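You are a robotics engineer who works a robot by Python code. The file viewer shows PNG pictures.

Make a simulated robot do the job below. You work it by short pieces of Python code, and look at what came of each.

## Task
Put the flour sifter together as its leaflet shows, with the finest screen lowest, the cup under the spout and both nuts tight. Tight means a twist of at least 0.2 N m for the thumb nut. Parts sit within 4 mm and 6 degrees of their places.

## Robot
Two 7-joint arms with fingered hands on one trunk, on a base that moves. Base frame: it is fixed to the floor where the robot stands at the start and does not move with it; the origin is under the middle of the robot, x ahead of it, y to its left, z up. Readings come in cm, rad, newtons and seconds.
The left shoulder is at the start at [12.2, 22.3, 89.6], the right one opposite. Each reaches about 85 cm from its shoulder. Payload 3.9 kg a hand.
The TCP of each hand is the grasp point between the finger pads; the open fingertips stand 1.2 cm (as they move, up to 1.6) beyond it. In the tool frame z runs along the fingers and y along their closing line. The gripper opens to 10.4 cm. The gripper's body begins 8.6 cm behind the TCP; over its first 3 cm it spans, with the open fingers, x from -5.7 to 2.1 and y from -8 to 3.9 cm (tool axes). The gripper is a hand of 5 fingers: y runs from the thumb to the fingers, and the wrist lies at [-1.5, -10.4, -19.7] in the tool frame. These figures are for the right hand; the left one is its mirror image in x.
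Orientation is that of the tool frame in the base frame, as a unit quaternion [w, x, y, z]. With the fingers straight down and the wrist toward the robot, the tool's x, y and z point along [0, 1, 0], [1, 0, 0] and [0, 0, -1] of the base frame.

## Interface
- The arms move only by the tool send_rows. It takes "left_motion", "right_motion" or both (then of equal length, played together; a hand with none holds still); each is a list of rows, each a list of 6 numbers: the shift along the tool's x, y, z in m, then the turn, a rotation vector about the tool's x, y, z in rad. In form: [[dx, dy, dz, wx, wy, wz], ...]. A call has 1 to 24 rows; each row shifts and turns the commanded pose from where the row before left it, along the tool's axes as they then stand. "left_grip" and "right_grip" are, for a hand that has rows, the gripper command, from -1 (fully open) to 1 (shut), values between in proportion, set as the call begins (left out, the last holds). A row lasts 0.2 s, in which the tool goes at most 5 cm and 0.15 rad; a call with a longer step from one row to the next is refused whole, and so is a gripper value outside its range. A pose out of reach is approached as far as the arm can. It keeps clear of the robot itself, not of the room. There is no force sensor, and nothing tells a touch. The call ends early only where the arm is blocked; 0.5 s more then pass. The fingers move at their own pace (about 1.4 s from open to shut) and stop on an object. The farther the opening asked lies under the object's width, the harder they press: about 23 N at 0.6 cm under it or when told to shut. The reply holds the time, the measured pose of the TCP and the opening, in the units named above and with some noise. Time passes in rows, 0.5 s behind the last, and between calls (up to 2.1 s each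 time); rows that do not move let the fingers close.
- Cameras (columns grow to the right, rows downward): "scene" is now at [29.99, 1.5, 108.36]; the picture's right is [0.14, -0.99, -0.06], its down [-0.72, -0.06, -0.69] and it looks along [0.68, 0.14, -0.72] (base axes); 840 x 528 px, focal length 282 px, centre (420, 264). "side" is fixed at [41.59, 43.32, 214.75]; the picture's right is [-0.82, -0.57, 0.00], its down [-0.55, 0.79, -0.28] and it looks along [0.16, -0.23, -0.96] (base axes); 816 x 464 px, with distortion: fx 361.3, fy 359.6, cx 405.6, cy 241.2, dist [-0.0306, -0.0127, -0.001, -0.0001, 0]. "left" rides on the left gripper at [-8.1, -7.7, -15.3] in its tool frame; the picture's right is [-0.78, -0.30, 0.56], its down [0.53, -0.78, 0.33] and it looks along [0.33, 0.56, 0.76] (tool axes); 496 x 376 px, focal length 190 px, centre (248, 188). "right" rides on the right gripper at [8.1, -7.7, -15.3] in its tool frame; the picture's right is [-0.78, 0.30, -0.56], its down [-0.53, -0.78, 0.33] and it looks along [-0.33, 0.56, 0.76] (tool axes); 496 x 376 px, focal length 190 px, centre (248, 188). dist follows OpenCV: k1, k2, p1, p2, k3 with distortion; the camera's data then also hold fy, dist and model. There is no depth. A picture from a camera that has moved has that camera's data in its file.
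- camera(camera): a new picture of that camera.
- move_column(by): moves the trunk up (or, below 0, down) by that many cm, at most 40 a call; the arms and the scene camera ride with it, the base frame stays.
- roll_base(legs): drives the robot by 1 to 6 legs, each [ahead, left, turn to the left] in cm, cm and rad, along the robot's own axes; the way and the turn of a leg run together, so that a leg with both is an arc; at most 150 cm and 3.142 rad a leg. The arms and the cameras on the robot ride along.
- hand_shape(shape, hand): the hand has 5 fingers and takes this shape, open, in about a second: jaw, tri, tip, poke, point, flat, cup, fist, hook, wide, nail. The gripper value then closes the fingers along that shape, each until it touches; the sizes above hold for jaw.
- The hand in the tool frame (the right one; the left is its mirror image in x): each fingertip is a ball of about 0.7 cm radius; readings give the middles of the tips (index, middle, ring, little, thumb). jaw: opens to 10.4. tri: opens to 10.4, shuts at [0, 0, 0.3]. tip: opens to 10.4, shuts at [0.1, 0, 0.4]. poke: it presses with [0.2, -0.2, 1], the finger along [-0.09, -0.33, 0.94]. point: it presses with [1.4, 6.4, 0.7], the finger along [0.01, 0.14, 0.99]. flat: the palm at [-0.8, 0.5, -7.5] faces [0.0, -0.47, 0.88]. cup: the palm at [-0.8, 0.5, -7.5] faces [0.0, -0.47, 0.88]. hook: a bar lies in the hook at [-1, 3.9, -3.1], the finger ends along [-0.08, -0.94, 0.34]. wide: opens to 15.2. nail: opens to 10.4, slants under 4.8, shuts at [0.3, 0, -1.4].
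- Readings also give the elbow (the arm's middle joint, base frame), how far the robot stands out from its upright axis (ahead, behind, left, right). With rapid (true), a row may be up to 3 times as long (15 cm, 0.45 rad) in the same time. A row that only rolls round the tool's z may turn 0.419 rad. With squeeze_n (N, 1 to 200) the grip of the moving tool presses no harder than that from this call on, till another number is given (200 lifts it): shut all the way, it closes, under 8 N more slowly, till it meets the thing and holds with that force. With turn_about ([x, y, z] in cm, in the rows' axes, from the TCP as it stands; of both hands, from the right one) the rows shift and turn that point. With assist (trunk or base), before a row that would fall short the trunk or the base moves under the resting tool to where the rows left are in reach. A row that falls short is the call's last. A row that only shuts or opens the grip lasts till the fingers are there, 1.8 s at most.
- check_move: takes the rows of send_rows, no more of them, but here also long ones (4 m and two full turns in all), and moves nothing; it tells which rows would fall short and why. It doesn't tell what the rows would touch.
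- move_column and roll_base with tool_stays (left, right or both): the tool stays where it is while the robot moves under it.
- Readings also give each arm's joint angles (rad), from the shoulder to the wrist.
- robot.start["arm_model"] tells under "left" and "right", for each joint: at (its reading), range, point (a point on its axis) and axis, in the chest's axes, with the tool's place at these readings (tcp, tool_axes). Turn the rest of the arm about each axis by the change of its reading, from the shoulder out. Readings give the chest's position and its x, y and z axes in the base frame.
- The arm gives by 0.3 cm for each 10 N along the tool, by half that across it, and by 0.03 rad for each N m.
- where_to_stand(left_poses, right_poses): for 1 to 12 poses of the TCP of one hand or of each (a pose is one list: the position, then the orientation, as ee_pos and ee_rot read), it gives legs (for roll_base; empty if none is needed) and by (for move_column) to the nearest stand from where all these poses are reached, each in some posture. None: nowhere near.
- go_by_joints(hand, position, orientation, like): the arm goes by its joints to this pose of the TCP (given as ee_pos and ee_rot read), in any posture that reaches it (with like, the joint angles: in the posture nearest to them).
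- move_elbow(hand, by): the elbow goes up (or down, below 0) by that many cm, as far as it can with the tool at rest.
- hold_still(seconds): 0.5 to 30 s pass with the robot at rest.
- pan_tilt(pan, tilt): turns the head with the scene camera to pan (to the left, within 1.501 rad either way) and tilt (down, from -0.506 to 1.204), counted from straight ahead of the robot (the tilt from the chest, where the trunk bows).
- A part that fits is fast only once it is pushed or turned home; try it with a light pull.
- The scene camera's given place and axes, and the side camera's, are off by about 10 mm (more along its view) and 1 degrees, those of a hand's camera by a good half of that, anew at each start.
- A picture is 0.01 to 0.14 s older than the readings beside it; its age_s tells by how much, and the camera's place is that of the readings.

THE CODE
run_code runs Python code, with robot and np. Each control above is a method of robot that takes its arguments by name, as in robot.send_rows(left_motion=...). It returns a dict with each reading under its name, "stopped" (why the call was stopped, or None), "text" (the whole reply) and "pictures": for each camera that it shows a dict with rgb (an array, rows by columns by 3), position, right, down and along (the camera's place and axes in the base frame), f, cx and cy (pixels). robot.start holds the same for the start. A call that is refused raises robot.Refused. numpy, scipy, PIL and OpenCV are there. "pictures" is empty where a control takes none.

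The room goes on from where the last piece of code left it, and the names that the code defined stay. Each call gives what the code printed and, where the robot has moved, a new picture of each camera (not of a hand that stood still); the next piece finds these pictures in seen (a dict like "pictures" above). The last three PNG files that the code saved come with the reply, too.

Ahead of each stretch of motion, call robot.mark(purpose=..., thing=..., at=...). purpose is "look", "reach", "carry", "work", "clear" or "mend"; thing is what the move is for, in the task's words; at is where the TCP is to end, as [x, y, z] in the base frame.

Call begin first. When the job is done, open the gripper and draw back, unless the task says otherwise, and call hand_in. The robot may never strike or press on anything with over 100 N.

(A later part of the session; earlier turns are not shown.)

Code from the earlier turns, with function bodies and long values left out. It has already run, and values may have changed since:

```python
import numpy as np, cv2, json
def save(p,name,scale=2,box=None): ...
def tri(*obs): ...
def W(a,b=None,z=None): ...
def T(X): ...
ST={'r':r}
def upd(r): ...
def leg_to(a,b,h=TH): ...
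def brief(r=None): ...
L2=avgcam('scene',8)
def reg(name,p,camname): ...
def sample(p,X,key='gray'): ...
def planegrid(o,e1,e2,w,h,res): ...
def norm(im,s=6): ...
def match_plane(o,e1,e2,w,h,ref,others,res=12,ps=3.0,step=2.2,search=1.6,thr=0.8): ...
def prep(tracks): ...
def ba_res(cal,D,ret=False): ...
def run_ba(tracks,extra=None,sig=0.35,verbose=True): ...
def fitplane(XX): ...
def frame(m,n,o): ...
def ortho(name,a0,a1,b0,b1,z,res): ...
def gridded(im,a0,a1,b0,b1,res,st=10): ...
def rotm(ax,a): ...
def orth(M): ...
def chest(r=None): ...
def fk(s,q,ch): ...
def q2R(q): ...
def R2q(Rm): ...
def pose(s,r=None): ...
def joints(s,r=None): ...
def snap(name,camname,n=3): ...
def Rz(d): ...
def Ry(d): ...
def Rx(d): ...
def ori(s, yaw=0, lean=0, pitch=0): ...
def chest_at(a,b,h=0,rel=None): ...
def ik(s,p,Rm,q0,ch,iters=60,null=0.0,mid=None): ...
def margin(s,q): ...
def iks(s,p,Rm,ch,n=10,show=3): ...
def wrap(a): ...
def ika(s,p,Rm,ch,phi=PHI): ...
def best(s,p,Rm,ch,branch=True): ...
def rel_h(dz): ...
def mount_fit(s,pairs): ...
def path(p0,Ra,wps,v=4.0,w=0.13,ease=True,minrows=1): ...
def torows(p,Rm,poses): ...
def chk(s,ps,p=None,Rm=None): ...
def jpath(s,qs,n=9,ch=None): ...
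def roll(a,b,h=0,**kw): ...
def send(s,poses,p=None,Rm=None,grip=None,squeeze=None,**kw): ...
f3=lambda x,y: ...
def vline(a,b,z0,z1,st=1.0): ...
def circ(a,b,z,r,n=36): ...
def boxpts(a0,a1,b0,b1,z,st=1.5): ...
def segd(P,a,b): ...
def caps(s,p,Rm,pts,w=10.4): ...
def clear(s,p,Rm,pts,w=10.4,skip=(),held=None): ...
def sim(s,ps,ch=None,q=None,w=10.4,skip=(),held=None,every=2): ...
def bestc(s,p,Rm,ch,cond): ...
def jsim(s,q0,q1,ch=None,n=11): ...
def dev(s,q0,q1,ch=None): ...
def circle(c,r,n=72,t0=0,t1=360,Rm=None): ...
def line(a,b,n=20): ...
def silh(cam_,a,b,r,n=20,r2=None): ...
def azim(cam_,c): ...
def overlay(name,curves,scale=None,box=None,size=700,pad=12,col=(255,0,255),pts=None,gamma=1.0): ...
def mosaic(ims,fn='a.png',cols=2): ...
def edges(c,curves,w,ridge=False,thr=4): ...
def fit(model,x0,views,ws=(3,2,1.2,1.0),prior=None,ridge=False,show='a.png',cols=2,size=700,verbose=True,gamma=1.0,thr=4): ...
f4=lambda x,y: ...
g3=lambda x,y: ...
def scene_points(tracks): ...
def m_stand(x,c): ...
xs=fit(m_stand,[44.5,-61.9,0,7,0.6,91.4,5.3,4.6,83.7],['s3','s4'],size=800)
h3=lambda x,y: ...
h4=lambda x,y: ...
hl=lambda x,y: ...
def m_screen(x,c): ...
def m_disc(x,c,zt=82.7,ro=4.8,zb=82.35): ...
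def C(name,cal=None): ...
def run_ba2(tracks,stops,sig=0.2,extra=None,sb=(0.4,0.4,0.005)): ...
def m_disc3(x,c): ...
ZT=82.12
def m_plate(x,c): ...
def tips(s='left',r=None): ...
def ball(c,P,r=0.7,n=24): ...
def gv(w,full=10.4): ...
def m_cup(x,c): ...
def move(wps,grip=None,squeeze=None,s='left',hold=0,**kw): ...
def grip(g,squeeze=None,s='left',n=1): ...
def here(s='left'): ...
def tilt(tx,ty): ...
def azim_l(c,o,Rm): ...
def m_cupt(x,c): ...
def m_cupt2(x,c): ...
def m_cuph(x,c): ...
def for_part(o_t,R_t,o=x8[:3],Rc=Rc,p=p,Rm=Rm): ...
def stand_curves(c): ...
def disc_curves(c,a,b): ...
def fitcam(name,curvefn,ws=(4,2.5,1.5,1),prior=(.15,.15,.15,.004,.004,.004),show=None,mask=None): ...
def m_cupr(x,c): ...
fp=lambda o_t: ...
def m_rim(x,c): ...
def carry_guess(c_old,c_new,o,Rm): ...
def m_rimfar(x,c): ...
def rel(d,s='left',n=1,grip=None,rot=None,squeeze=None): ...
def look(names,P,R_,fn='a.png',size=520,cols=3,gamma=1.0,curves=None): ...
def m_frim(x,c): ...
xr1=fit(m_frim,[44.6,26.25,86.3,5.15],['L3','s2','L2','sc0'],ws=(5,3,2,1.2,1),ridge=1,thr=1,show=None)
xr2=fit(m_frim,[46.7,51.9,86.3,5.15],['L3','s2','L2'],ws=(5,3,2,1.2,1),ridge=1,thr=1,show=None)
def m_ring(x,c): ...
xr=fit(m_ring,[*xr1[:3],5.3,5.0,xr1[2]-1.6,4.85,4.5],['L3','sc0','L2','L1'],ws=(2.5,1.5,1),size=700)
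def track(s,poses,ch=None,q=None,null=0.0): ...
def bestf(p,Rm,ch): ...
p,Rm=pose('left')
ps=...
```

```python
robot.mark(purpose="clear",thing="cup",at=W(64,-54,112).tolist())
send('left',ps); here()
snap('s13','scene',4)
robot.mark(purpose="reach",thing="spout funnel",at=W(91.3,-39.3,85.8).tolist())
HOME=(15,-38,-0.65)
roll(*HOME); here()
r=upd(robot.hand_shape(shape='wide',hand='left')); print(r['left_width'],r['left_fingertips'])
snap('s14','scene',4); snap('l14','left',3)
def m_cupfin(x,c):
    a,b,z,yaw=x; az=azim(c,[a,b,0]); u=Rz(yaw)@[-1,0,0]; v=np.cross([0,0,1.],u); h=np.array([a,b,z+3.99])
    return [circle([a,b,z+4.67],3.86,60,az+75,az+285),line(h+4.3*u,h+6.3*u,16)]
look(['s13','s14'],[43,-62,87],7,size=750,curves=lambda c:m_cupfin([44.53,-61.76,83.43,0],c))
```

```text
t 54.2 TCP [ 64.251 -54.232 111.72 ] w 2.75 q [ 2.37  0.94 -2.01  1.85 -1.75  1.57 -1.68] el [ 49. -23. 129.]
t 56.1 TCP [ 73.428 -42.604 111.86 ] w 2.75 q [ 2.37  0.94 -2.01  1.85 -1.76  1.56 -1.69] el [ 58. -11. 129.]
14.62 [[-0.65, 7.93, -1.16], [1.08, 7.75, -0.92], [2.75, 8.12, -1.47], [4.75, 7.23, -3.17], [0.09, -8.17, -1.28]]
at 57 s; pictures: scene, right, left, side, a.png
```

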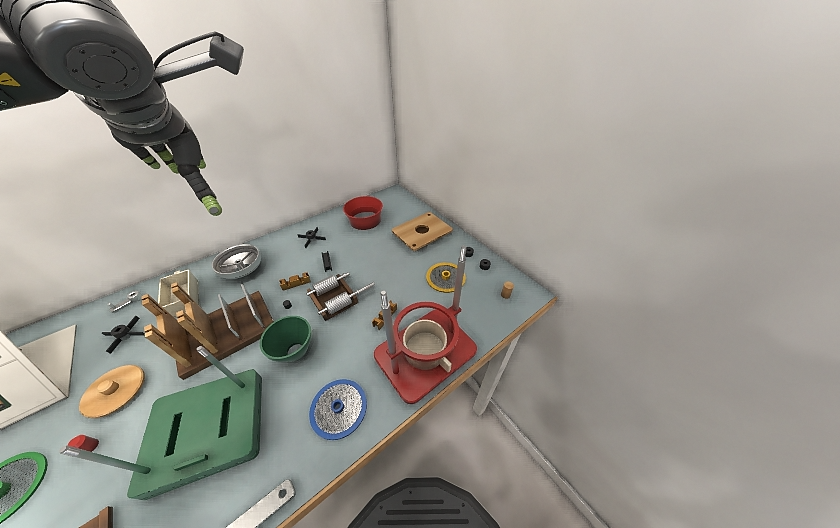

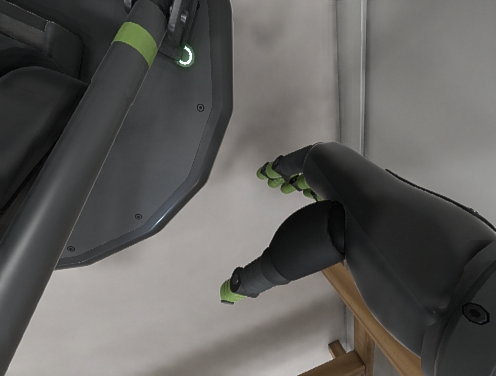

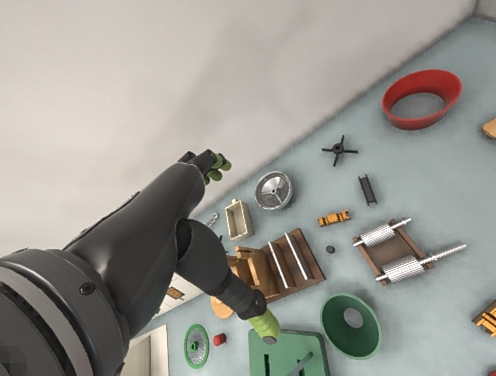

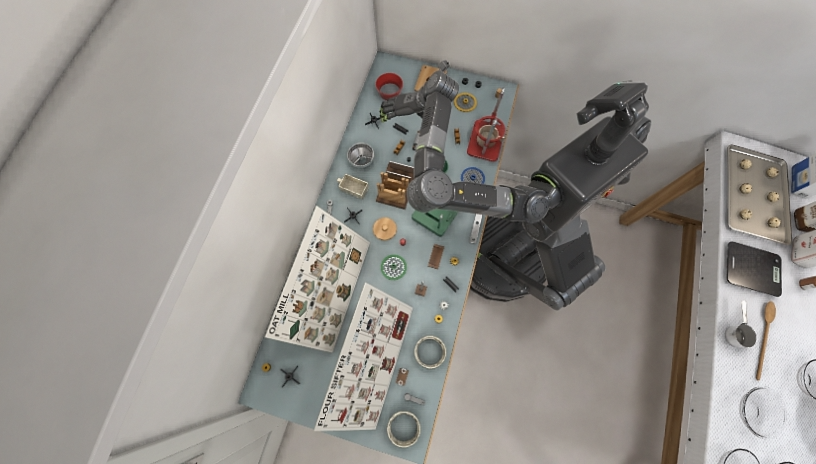

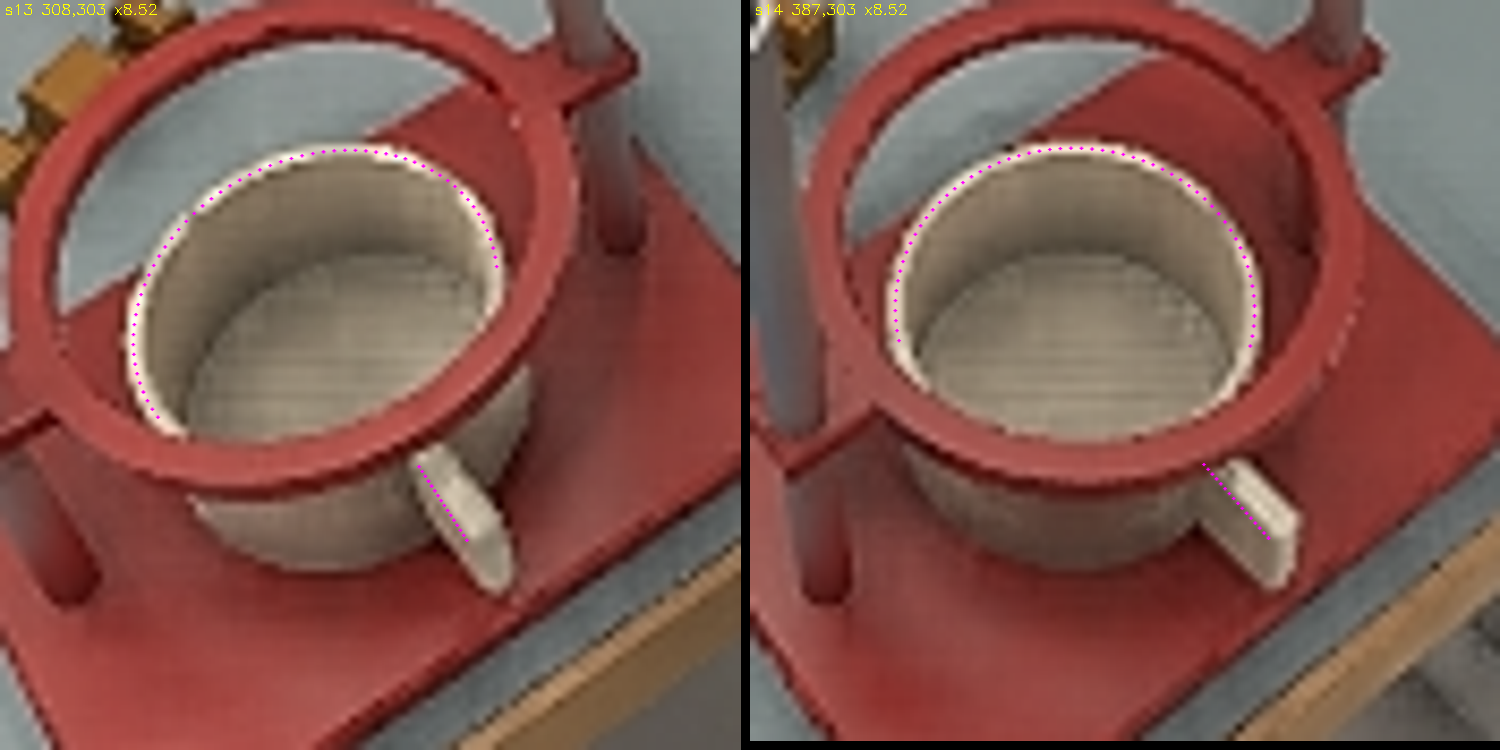

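```python
def m_handle(x,c):
    yaw,hz,hb,hl_,hw=x; o=np.array([44.53,-61.76,0]); u=Rz(yaw)@[-1,0,0]; v=np.cross([0,0,1.],u); h=o+[0,0,hz]; g=o+[0,0,hb]
    return [line(h+4.7*u+hw*v,h+6.2*u+hw*v,14),line(h+4.7*u-hw*v,h+6.2*u-hw*v,14),line(h+hl_*u-0.25*v,h+hl_*u+0.25*v,5),line(g+hl_*u-0.25*v,g+hl_*u+0.25*v,5),line(h+hl_*u+hw*v-[0,0,.4],g+hl_*u+hw*v+[0,0,.4],8),line(g+4.8*u-hw*v,g+6.2*u-hw*v,10)]
xh=fit(m_handle,[4,87.45,84.9,6.55,0.38],['s13','s14'],ws=(1.5,1.2,1),prior=[5,.3,.3,.2,.1])
x13=fit(m_rimfar,[44.5,-61.8,83.45,0,0],['s13','s14'],ws=(1.5,1.2,1),prior=[.5,.5,.5,.01,.01],ridge=1,thr=1,show=None)
xs3=fit(m_stand,xs,['s13','s14','s3'],ws=(1.5,1.2,1),show=None)
```

```text
fit [ 3.555 87.619 84.945  6.493  0.338] +- [0.136 0.047 0.059 0.021 0.007] res ['0.12/54', '0.08/56']
fit [ 44.55  -61.764  83.408   0.     -0.   ] +- [0.023 0.012 0.036 0.01  0.01 ] res ['0.05/60', '0.03/60']
fit [ 44.554 -61.951  -0.189   6.998   0.586  91.309   5.78    4.976  83.7  ] +- [0.006 0.005 0.057 0.006 0.003 0.022 0.015 0.011 3.   ] res ['0.08/175', '0.15/174', '0.08/166']
at 57 s; pictures: a.png
```

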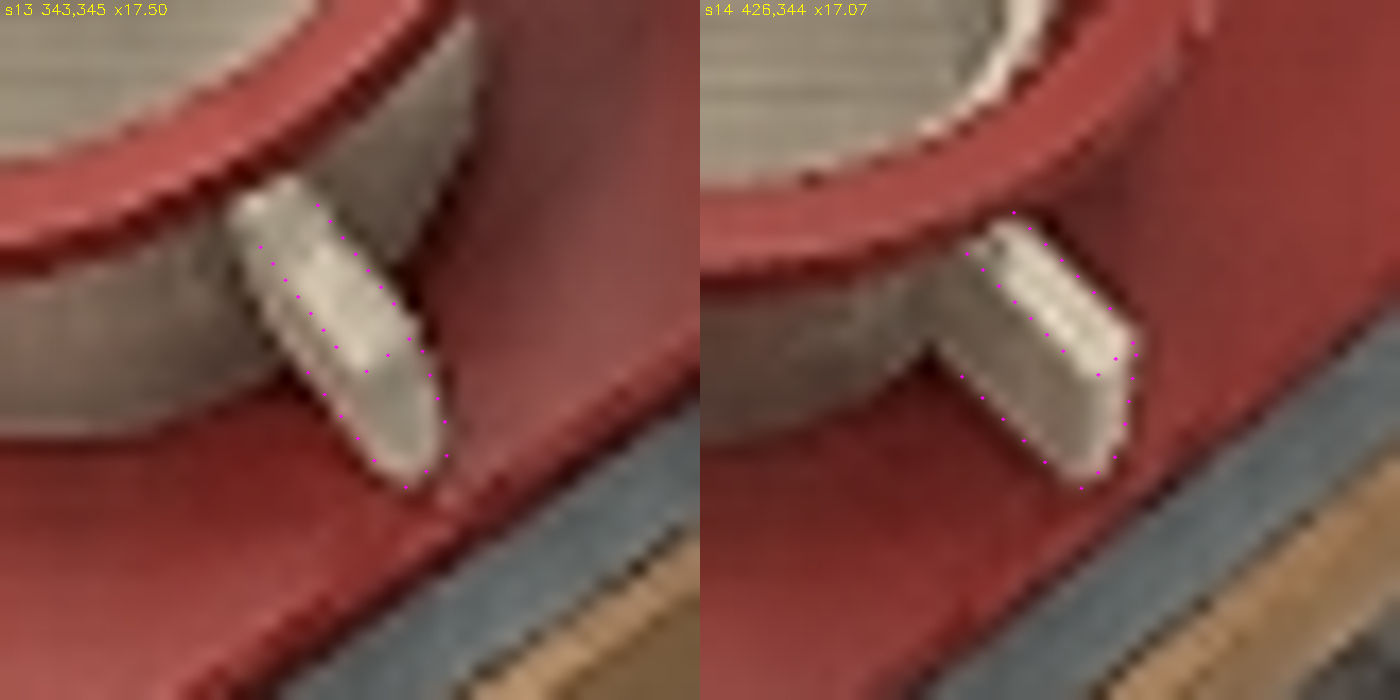

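```python
SA,SB=44.554,-61.95
xf=fit(m_frim,[91.3,-39.3,86.25,5.2],['l14','s14','s4','s3'],ws=(2,1.2,1),ridge=1,thr=1,show=None,prior=[1,1,.02,.05])
def topview(names,a,b,z,h,fn='a.png',res=None,size=520,cols=3,gamma=1.0,curves=None):
    res=size/(2*h); ims=[]
    for n in names:
        c=C(n) if isinstance(n,str) else n
        G=planegrid(np.array([a+h,b+h,z],float),np.array([0,-1.,0]),np.array([-1.,0,0]),2*h+1e-6,2*h+1e-6,res); im=sample(c,G,'rgb')
        if gamma!=1: im=(255*(im/255.)**gamma).astype(np.uint8)
        cv2.drawMarker(im,(size//2,size//2),(255,0,255),0,9,1)
        for k in (curves or []):
            for P in k: cv2.circle(im,(int(((b+h-P[1])*res-.5)*16),int(((a+h-P[0])*res-.5)*16)),18,(255,0,255),-1,cv2.LINE_AA,4)
        cv2.putText(im,'%s %.1fpx/cm'%(n if isinstance(n,str) else '',res),(4,14),0,0.5,(255,255,0),1); ims.append(im)
    mosaic(ims,fn,cols)
topview(['l14','l3','l5'],91.3,-39.3,84.4,6)
save(L2,'b.png',16,(365,108,425,200))
```

```text
fit [ 91.495 -39.34   86.193   5.172] +- [0.022 0.009 0.015 0.008] res ['0.27/72', '0.18/72', '0.16/69', '0.27/71']
at 57 s; pictures: a.png, b.png
```

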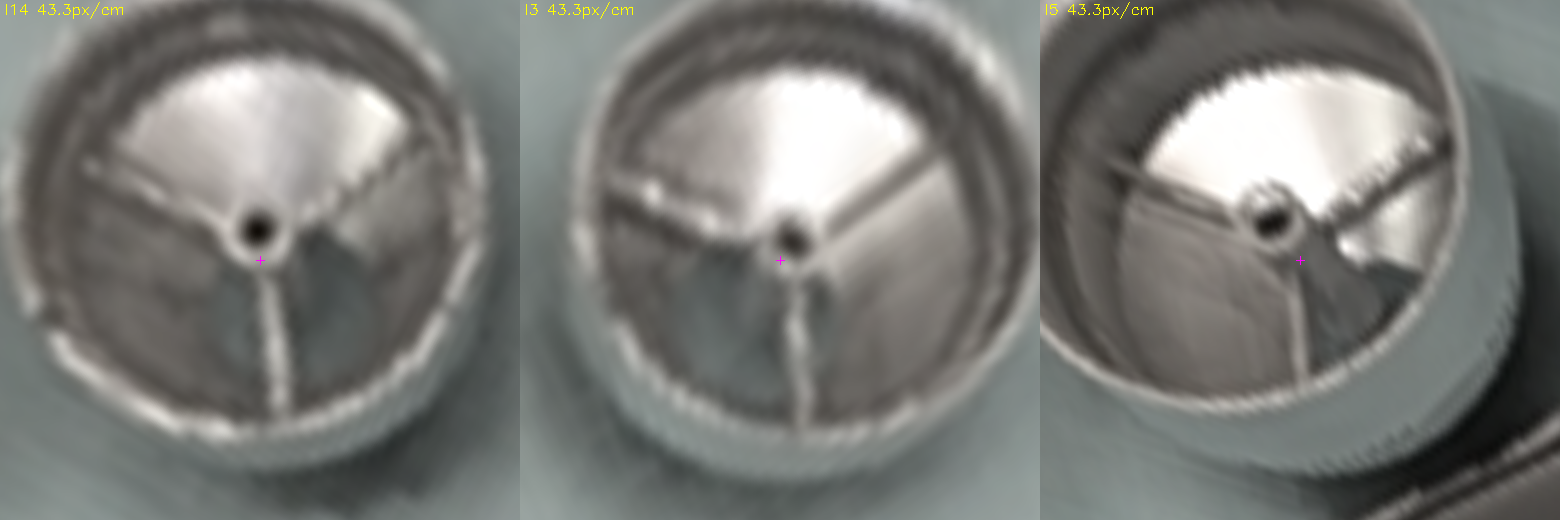

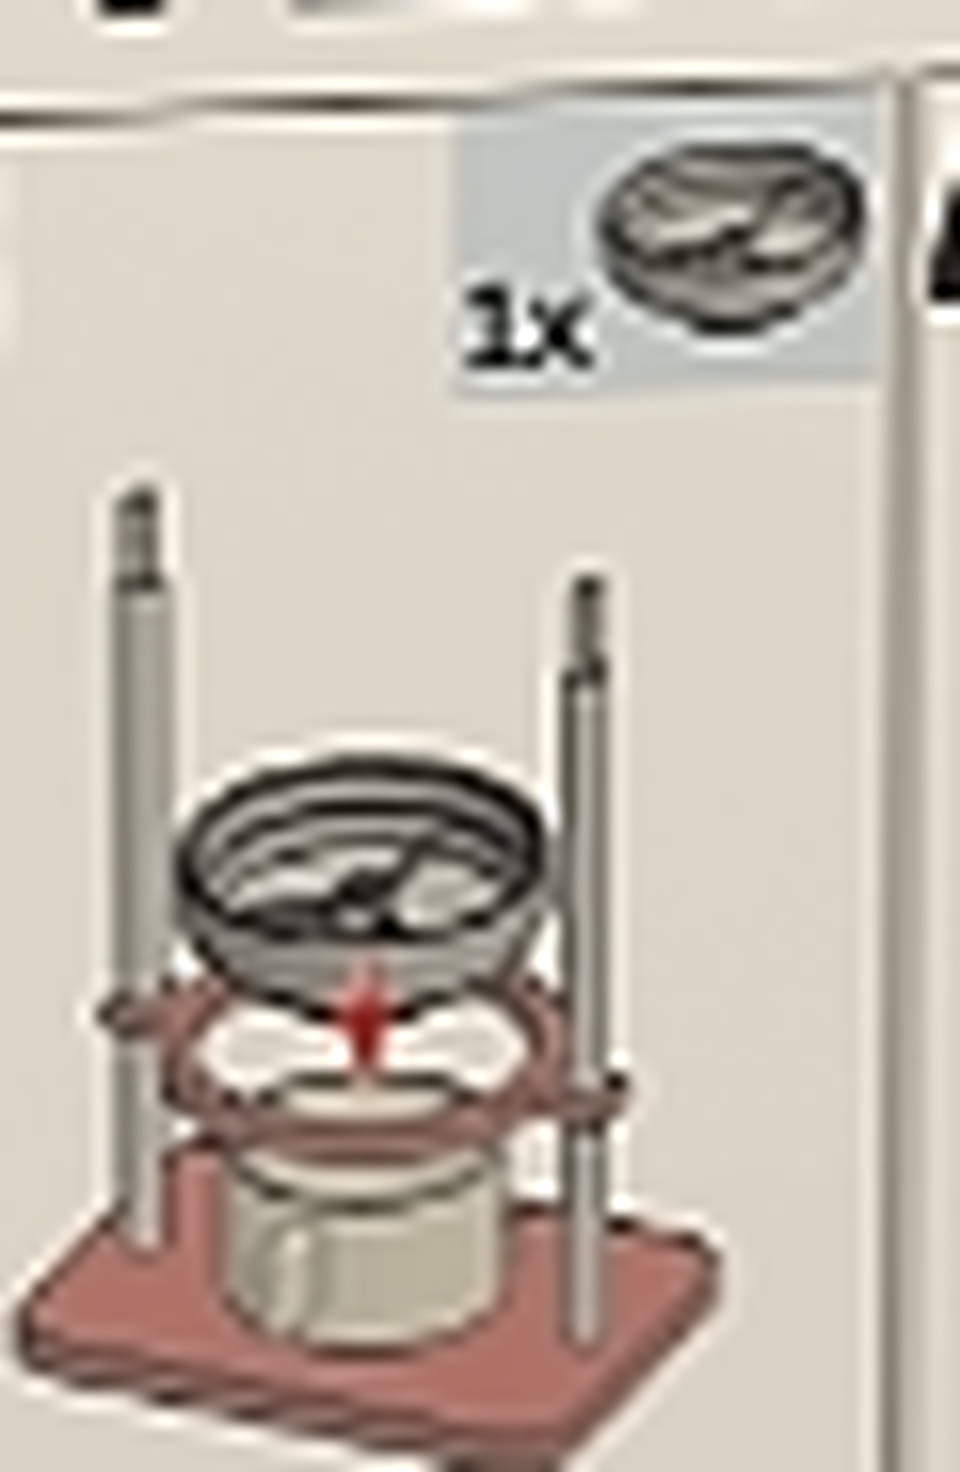

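```python
LOG=[]
_send=send
def send(s,poses,p=None,Rm=None,grip=None,squeeze=None,**kw):
    q0=joints(s); ch=chest(); r=_send(s,poses,p,Rm,grip,squeeze,**kw); LOG.append((s,q0,ch,poses,joints(s))); return r
Rg=ori('left',-45); XC=1.0; Pg=np.array([91.5,-39.35,85.8])-XC*Rg[:,0]
p,Rm=pose('left'); ps=path(p,Rm,[(Pg+[-3,0,15],ori('left',-35)),(Pg+[0,0,5],Rg)])
sim('left',ps+[(Pg,Rg)],w=12.5,skip=('funnel',)); t=chk('left',ps+[(Pg,Rg)]); print(t)
if 'every row' in t:
    send('left',ps,grip=gv(12.8,15.2)); here(); print(ST['r']['left_fingertips'])
    snap('l15','left',3); snap('s15','scene',3)
    x15=fit(m_frim,[91.5,-39.35,86.2,5.18],['l15'],ws=(3,2,1.2,1),ridge=1,thr=1,prior=[1,1,.01,.01])
```

```text
0 [ 75. -42. 111.] [ 2.34  0.96 -2.02  1.8  -1.78  1.49 -1.8 ]  el [ 58. -11. 128.] 17.7 upper-grodL
2 [ 82. -41. 107.] [ 2.23  1.04 -2.04  1.62 -1.78  1.22 -2.2 ]  el [ 59.  -9. 125.] 11.6 little-wallB
4 [ 87. -40. 102.] [ 2.08  1.05 -2.03  1.42 -1.65  0.97 -2.62]  el [ 60. -10. 122.] 6.6 little-wallB
6 [ 90. -40.  96.] [ 1.91  1.02 -2.    1.25 -1.49  0.8  -2.95]  el [ 61. -11. 119.] 3.8 little-wallB
7 [ 91. -40.  93.] [ 1.59  1.11 -1.59  1.21 -1.68  0.87 -3.  ] ERR0.201 el [ 61.  -9. 114.] 3.0 little-wallB
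8 [ 91. -40.  91.] [ 1.56  1.13 -1.59  1.21 -1.7   0.83 -3.  ] ERR0.270 el [ 60.  -8. 114.] 2.8 little-wallB
9 [ 91. -40.  86.] [ 1.46  1.1  -1.59  1.18 -1.72  0.73 -3.  ] ERR0.252 el [ 60.  -9. 112.] 2.8 little-wallB
left hand would fall short: row 8, 9 (row 8: joint 7 at its end (1 is at the shoulder); short by 1.7 cm and 0.035 rad; another posture of the arm reaches the last pose; with assist the robot looks for a place from which the rows are in reach)
at 57 s; pictures: scene, side
```

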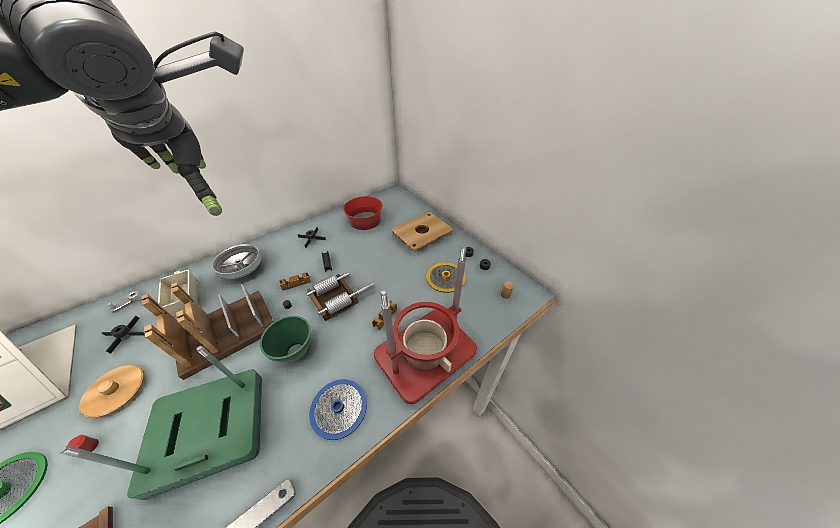

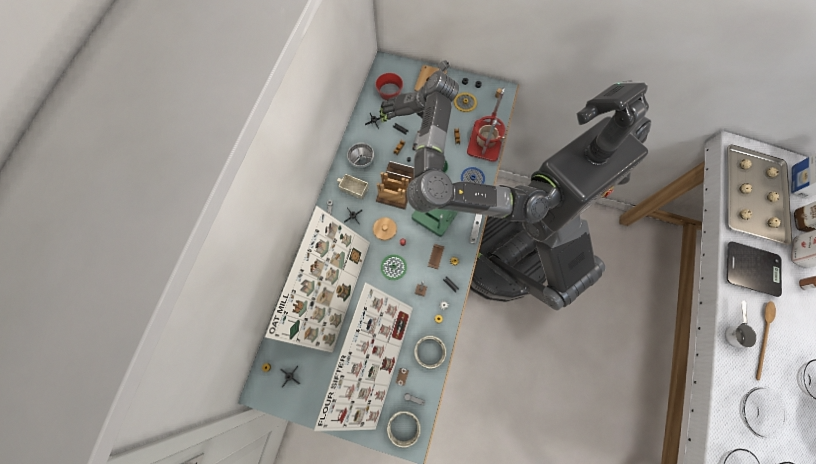

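```python
for y in (-35,-32,50):
    Rg=ori('left',y); Pg=np.array([91.5,-39.35,85.8])-XC*Rg[:,0]
    ps=path(p,Rm,[(Pg+[-3,0,15],ori('left',y*0.75)),(Pg+[0,0,5],Rg)])
    print(y); sim('left',ps+[(Pg,Rg)],w=12.5,skip=('funnel',),every=4); print(chk('left',ps+[(Pg,Rg)]))
```

```text
-35
0 [ 75. -42. 111.] [ 2.34  0.96 -2.02  1.79 -1.78  1.5  -1.79]  el [ 58. -11. 128.] 17.7 upper-grodL
4 [ 87. -40. 102.] [ 2.09  1.03 -2.05  1.44 -1.74  1.02 -2.43]  el [ 60. -10. 123.] 6.5 little-wallB
8 [ 91. -40.  91.] [ 1.8   0.98 -2.03  1.19 -1.56  0.69 -2.82]  el [ 62. -13. 118.] 2.5 little-wallB
9 [ 91. -40.  86.] [ 1.7   0.95 -2.05  1.15 -1.56  0.59 -2.81]  el [ 62. -14. 116.] 2.5 little-wallB
every row is in reach
-32
0 [ 75. -42. 111.] [ 2.34  0.96 -2.02  1.79 -1.78  1.5  -1.78]  el [ 58. -11. 128.] 17.7 upper-grodL
4 [ 87. -40. 102.] [ 2.1   1.02 -2.05  1.44 -1.75  1.03 -2.38]  el [ 60. -10. 123.] 6.6 little-wallB
8 [ 91. -40.  91.] [ 1.81  0.97 -2.05  1.21 -1.61  0.7  -2.72]  el [ 62. -13. 118.] 2.5 little-wallB
9 [ 91. -40.  86.] [ 1.71  0.94 -2.07  1.17 -1.63  0.59 -2.69]  el [ 62. -14. 116.] 2.5 little-wallB
every row is in reach
50
0 [ 76. -42. 111.] [ 2.34  0.92 -2.03  1.77 -1.78  1.56 -1.68]  el [ 59. -12. 128.] 17.7 ring-rack
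4 [ 88. -40. 103.] [ 2.07  0.74 -2.13  1.24 -1.83  1.5  -1.48]  el [ 61. -19. 125.] 7.4 index-wallB
8 [ 92. -40.  91.] [ 1.74  0.53 -2.14  0.76 -1.77  1.42 -1.34]  el [ 63. -27. 117.] 4.4 index-wallB
9 [ 92. -40.  86.] [ 1.64  0.5  -2.14  0.7  -1.78  1.35 -1.31]  el [ 62. -28. 115.] 1.4 little-tray
every row is in reach
at 57 s; pictures: scene, side
```

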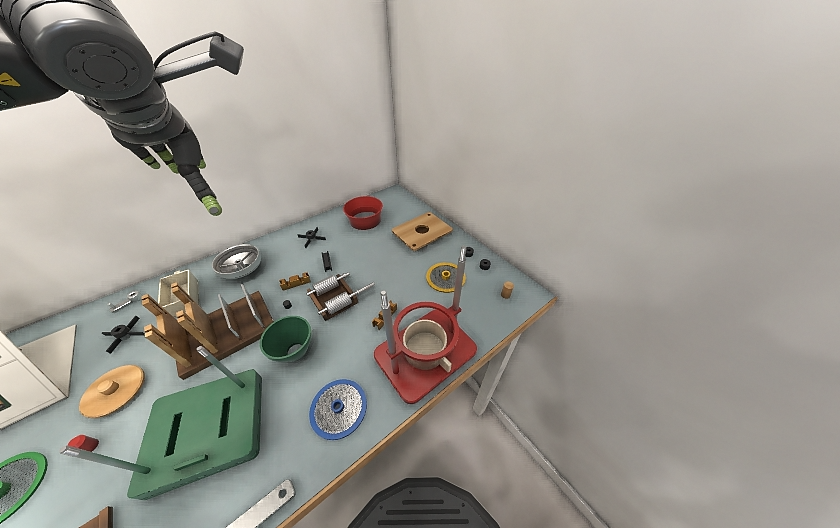

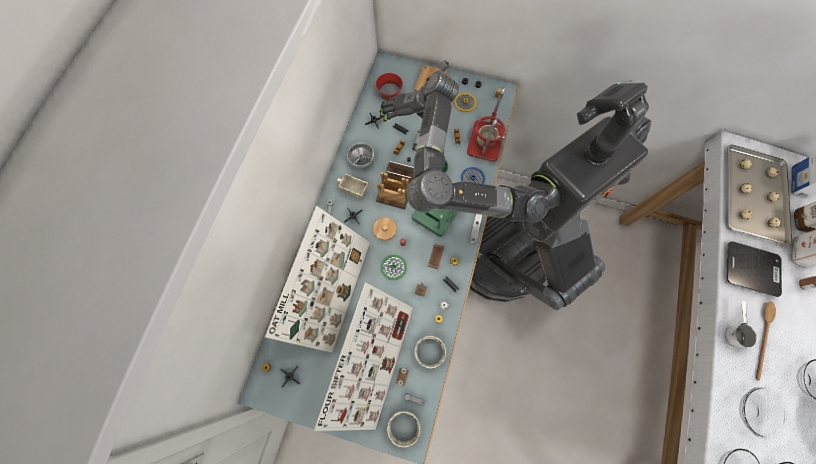

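```python
y=-37; Rg=ori('left',y); Pg=np.array([91.5,-39.35,85.8])-XC*Rg[:,0]
ps=path(p,Rm,[(Pg+[-3,0,15],ori('left',y*0.75)),(Pg+[0,0,4.5],Rg)])
t=chk('left',ps+[(Pg,Rg)]); print(t)
if 'every row' in t:
    send('left',ps,grip=gv(12.8,15.2)); here(); print(Pg,ST['r']['left_fingertips'])
    snap('l15','left',3); snap('s15','scene',3)
    x15=fit(m_frim,[91.5,-39.35,86.2,5.18],['l15'],ws=(3,2,1.2,1),ridge=1,thr=1,prior=[1,1,.01,.01])
```

```text
every row is in reach
t 59.8 TCP [ 91.069 -40.134  90.37 ] w 12.74 q [ 1.79  0.98 -2.03  1.19 -1.52  0.68 -2.89] el [ 62. -13. 118.]
[ 90.898 -40.149  85.8  ] [[-0.57, 7.07, -0.53], [1.08, 7.08, -0.32], [2.63, 7.2, -0.8], [4.28, 6.75, -2.72], [-0.01, -7.09, -0.49]]
fit [ 91.515 -39.361  86.198   5.173] +- [0.012 0.009 0.01  0.007] res ['0.16/57']
at 60 s; pictures: scene, left, side, a.png
```

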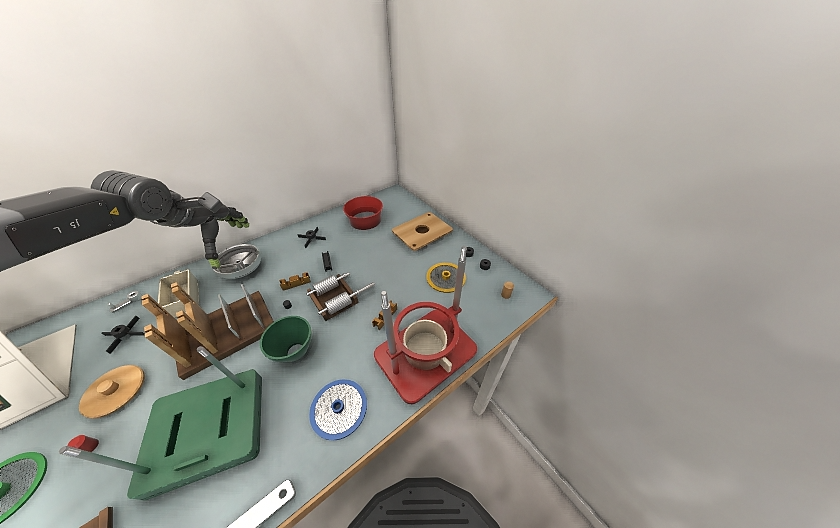

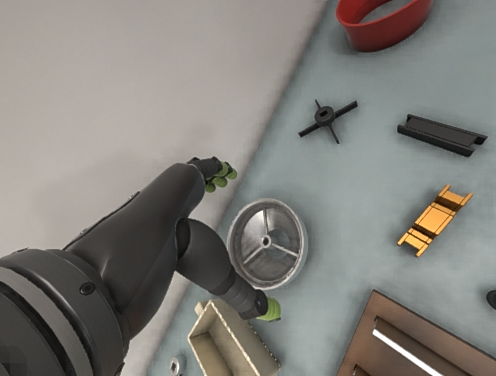

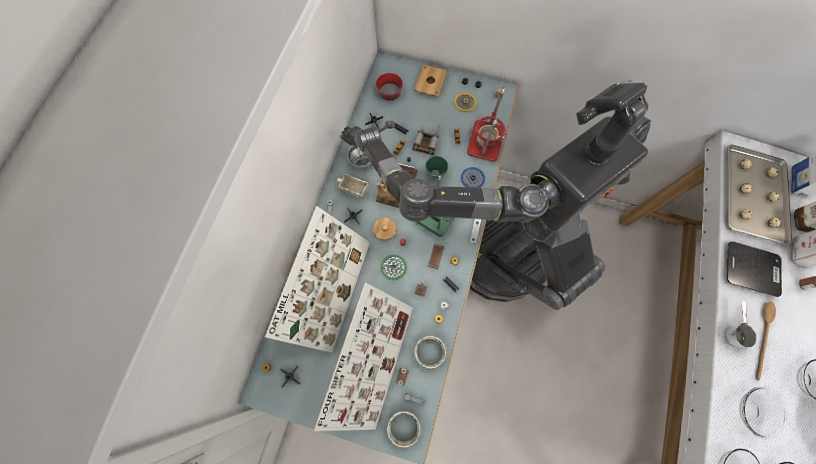

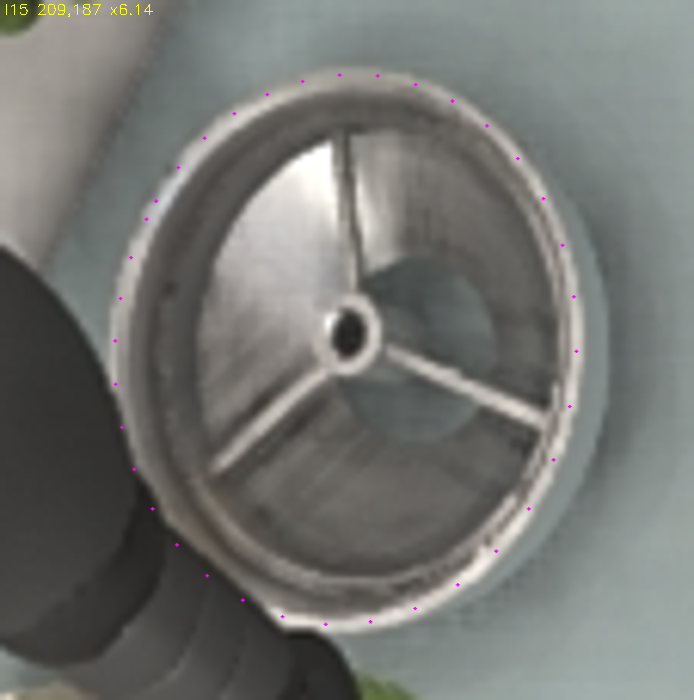

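```python
Pg=np.array([91.51,-39.36,85.8])-XC*Rg[:,0]
move([(Pg,Rg)],v=1.8); here()
grip(gv(8.5,15.2),squeeze=16); here()
robot.mark(purpose="carry",thing="spout funnel",at=W(SA,SB-1,92.4).tolist())
move([(Pg+[0,0,3],Rg),(Pg+[-1,0,8],Rg)],v=2.2); here(); print(ST['r']['left_fingertips'])
snap('l16','left',3); snap('s16','scene',3)
def m_trim(x,c): return [circle(x[:3],5.18,80,0,360,tilt(*x[3:5]))]
x16=fit(m_trim,[90.5,-39.36,94.2,0,0],['l16','s16'],ws=(4,3,2,1.2,1),ridge=1,thr=1,prior=[.5,.5,.5,5,5])
```

```text
t 61.1 TCP [ 90.784 -39.944  85.94 ] w 12.74 q [ 1.7   0.96 -2.04  1.17 -1.55  0.59 -2.86] el [ 62. -14. 116.]
width 10.08 [[-0.68, 5.39, 0.37], [1.08, 5.72, 0.4], [2.67, 5.35, -0.01], [4.28, 5.06, -1.55], [-0.06, -5.93, 0.14]]
t 62.2 TCP [ 90.835 -40.045  85.97 ] w 10.08 q [ 1.7   0.97 -2.04  1.17 -1.55  0.59 -2.87] el [ 62. -14. 116.]
t 63.7 TCP [ 90.022 -40.049  93.8  ] w 10.24 q [ 1.85  1.03 -1.99  1.27 -1.57  0.76 -2.84] el [ 62. -11. 118.]
[[-0.68, 5.39, 0.37], [1.02, 5.63, 0.35], [2.67, 5.35, -0.01], [4.28, 5.06, -1.55], [-0.03, -5.91, 0.16]]
fit [ 90.425 -39.081  93.955   3.565   0.129] +- [0.017 0.009 0.023 0.226 0.184] res ['0.24/57', '0.29/71']
at 64 s; pictures: scene, left, side, a.png
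```

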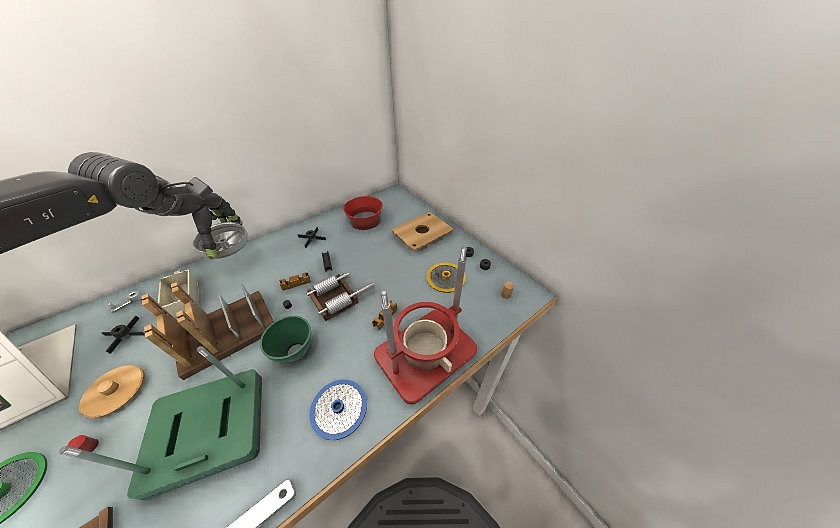

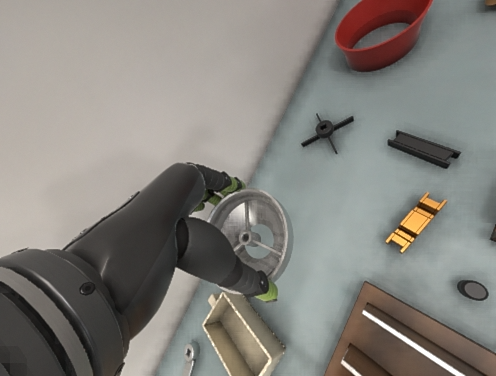

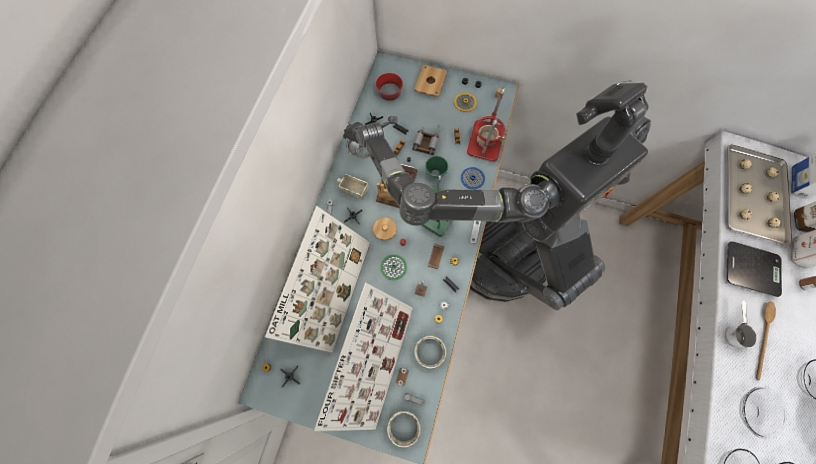

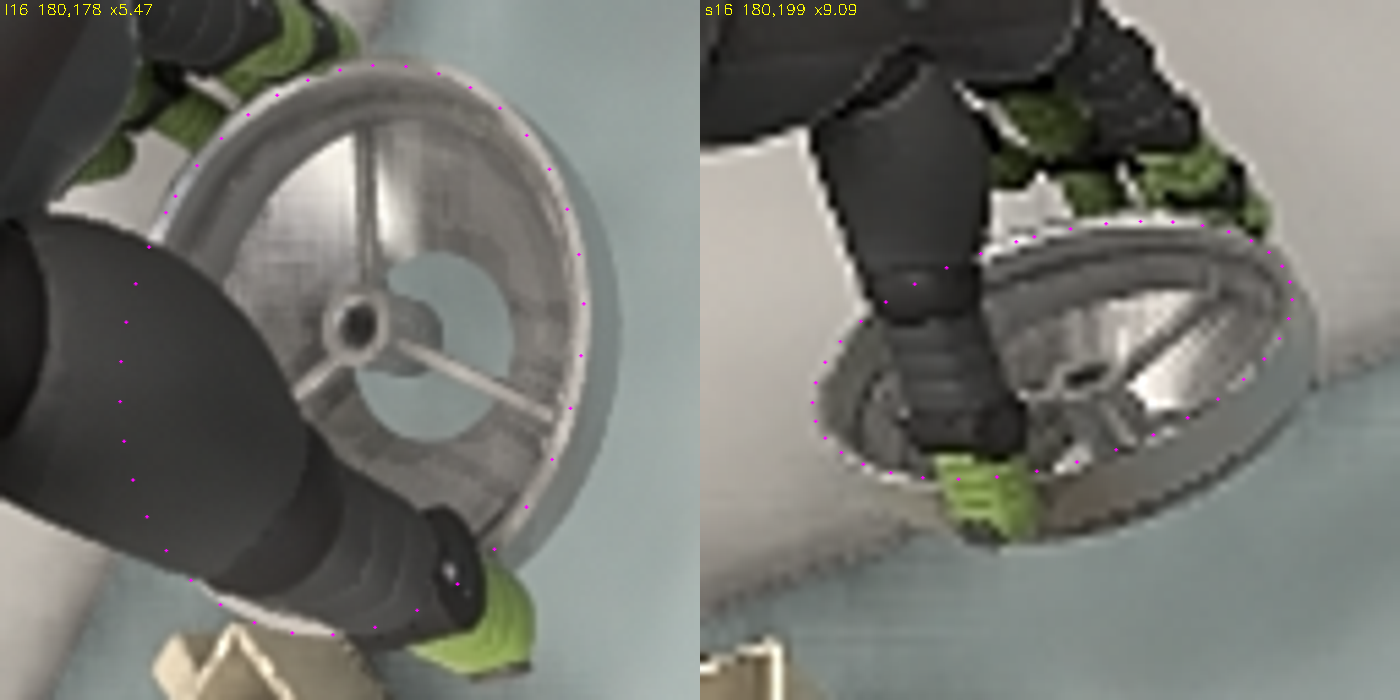

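```python
p,Rm=pose('left'); off=Rm.T@(x16[:3]-p); print(off)
Rp=ori('left',18); at=lambda z:np.array([SA,SB,z])-Rp@off
ps=path(p,Rm,[((78,-46,104),ori('left',-22)),((57,-59,113),ori('left',8)),(at(113),Rp),(at(108.5),Rp)])
held=(off+[0,0,1],off+[0,0,1.1],0.1)
sim('left',ps,w=10.3,skip=('funnel',),every=3); t=chk('left',ps); print(t)
ps2=path(*ps[-1],[(at(96.5),Rp)]); sim('left',ps2,q=track('left',ps)[-1][0],w=10.3)
if 'every row' in t:
    send('left',ps); here()
    snap('l17','left',3); snap('s17','scene',3)
    c17=fitcam('l17',stand_curves)
    x17=fit(m_trim,[SA,SB,108.5,0,0],[c17,'s17'],ws=(4,3,2,1.2,1),ridge=1,thr=1,prior=[.5,.5,.5,5,5])
```

```text
[ 1.015 -0.259 -0.159]
0 [ 89. -41.  95.] [ 1.9   1.04 -2.01  1.35 -1.64  0.8  -2.72]  el [ 61. -11. 119.] 5.7 little-wallB
3 [ 81. -45. 102.] [ 2.11  1.01 -2.03  1.67 -1.84  1.09 -2.19]  el [ 60. -11. 123.] 12.0 thumb-rack
6 [ 72. -50. 108.] [ 2.22  0.82 -1.98  1.82 -1.81  1.39 -1.74]  el [ 60. -16. 128.] 17.4 upper-grodL
9 [ 63. -56. 112.] [ 2.29  0.52 -1.89  1.79 -1.64  1.65 -1.35]  el [ 58. -24. 133.] 12.4 thumb-rodL
12 [ 52. -61. 113.] [ 2.32  0.2  -1.81  1.7  -1.43  1.82 -0.96]  el [ 53. -33. 136.] 8.2 thumb-rodL
15 [ 45. -63. 111.] [ 2.3   0.   -1.78  1.65 -1.3   1.86 -0.69]  el [ 50. -39. 136.] 6.1 ring-rodL
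16 [ 45. -63. 108.] [ 2.27 -0.01 -1.81  1.68 -1.32  1.83 -0.65]  el [ 50. -39. 135.] 4.8 little-rodL
every row is in reach
0 [ 45. -63. 106.] [ 2.24 -0.01 -1.83  1.71 -1.34  1.8  -0.62]  el [ 50. -40. 134.] 3.9 little-rodL
2 [ 45. -63.  98.] [ 2.12 -0.06 -1.94  1.76 -1.44  1.69 -0.5 ]  el [ 51. -42. 130.] 1.2 palmL-rodL
3 [ 45. -63.  96.] [ 2.09 -0.07 -1.97  1.77 -1.47  1.67 -0.48]  el [ 51. -43. 129.] 1.2 palmL-rodL
t 68.0 TCP [ 44.898 -62.836 107.93 ] w 10.26 q [ 2.34 -0.02 -1.88  1.7  -1.26  1.75 -0.66] el [ 49. -39. 136.]
l17 dcam [ 0.064  0.089 -0.08 ] [-0.187 -0.031 -0.17 ] res 0.28 152
fit [ 44.287 -62.076 108.168   1.492   2.706] +- [0.009 0.008 0.012 0.168 0.163] res ['0.38/54', '0.26/64']
at 68 s; pictures: scene, left, side, a.png
```

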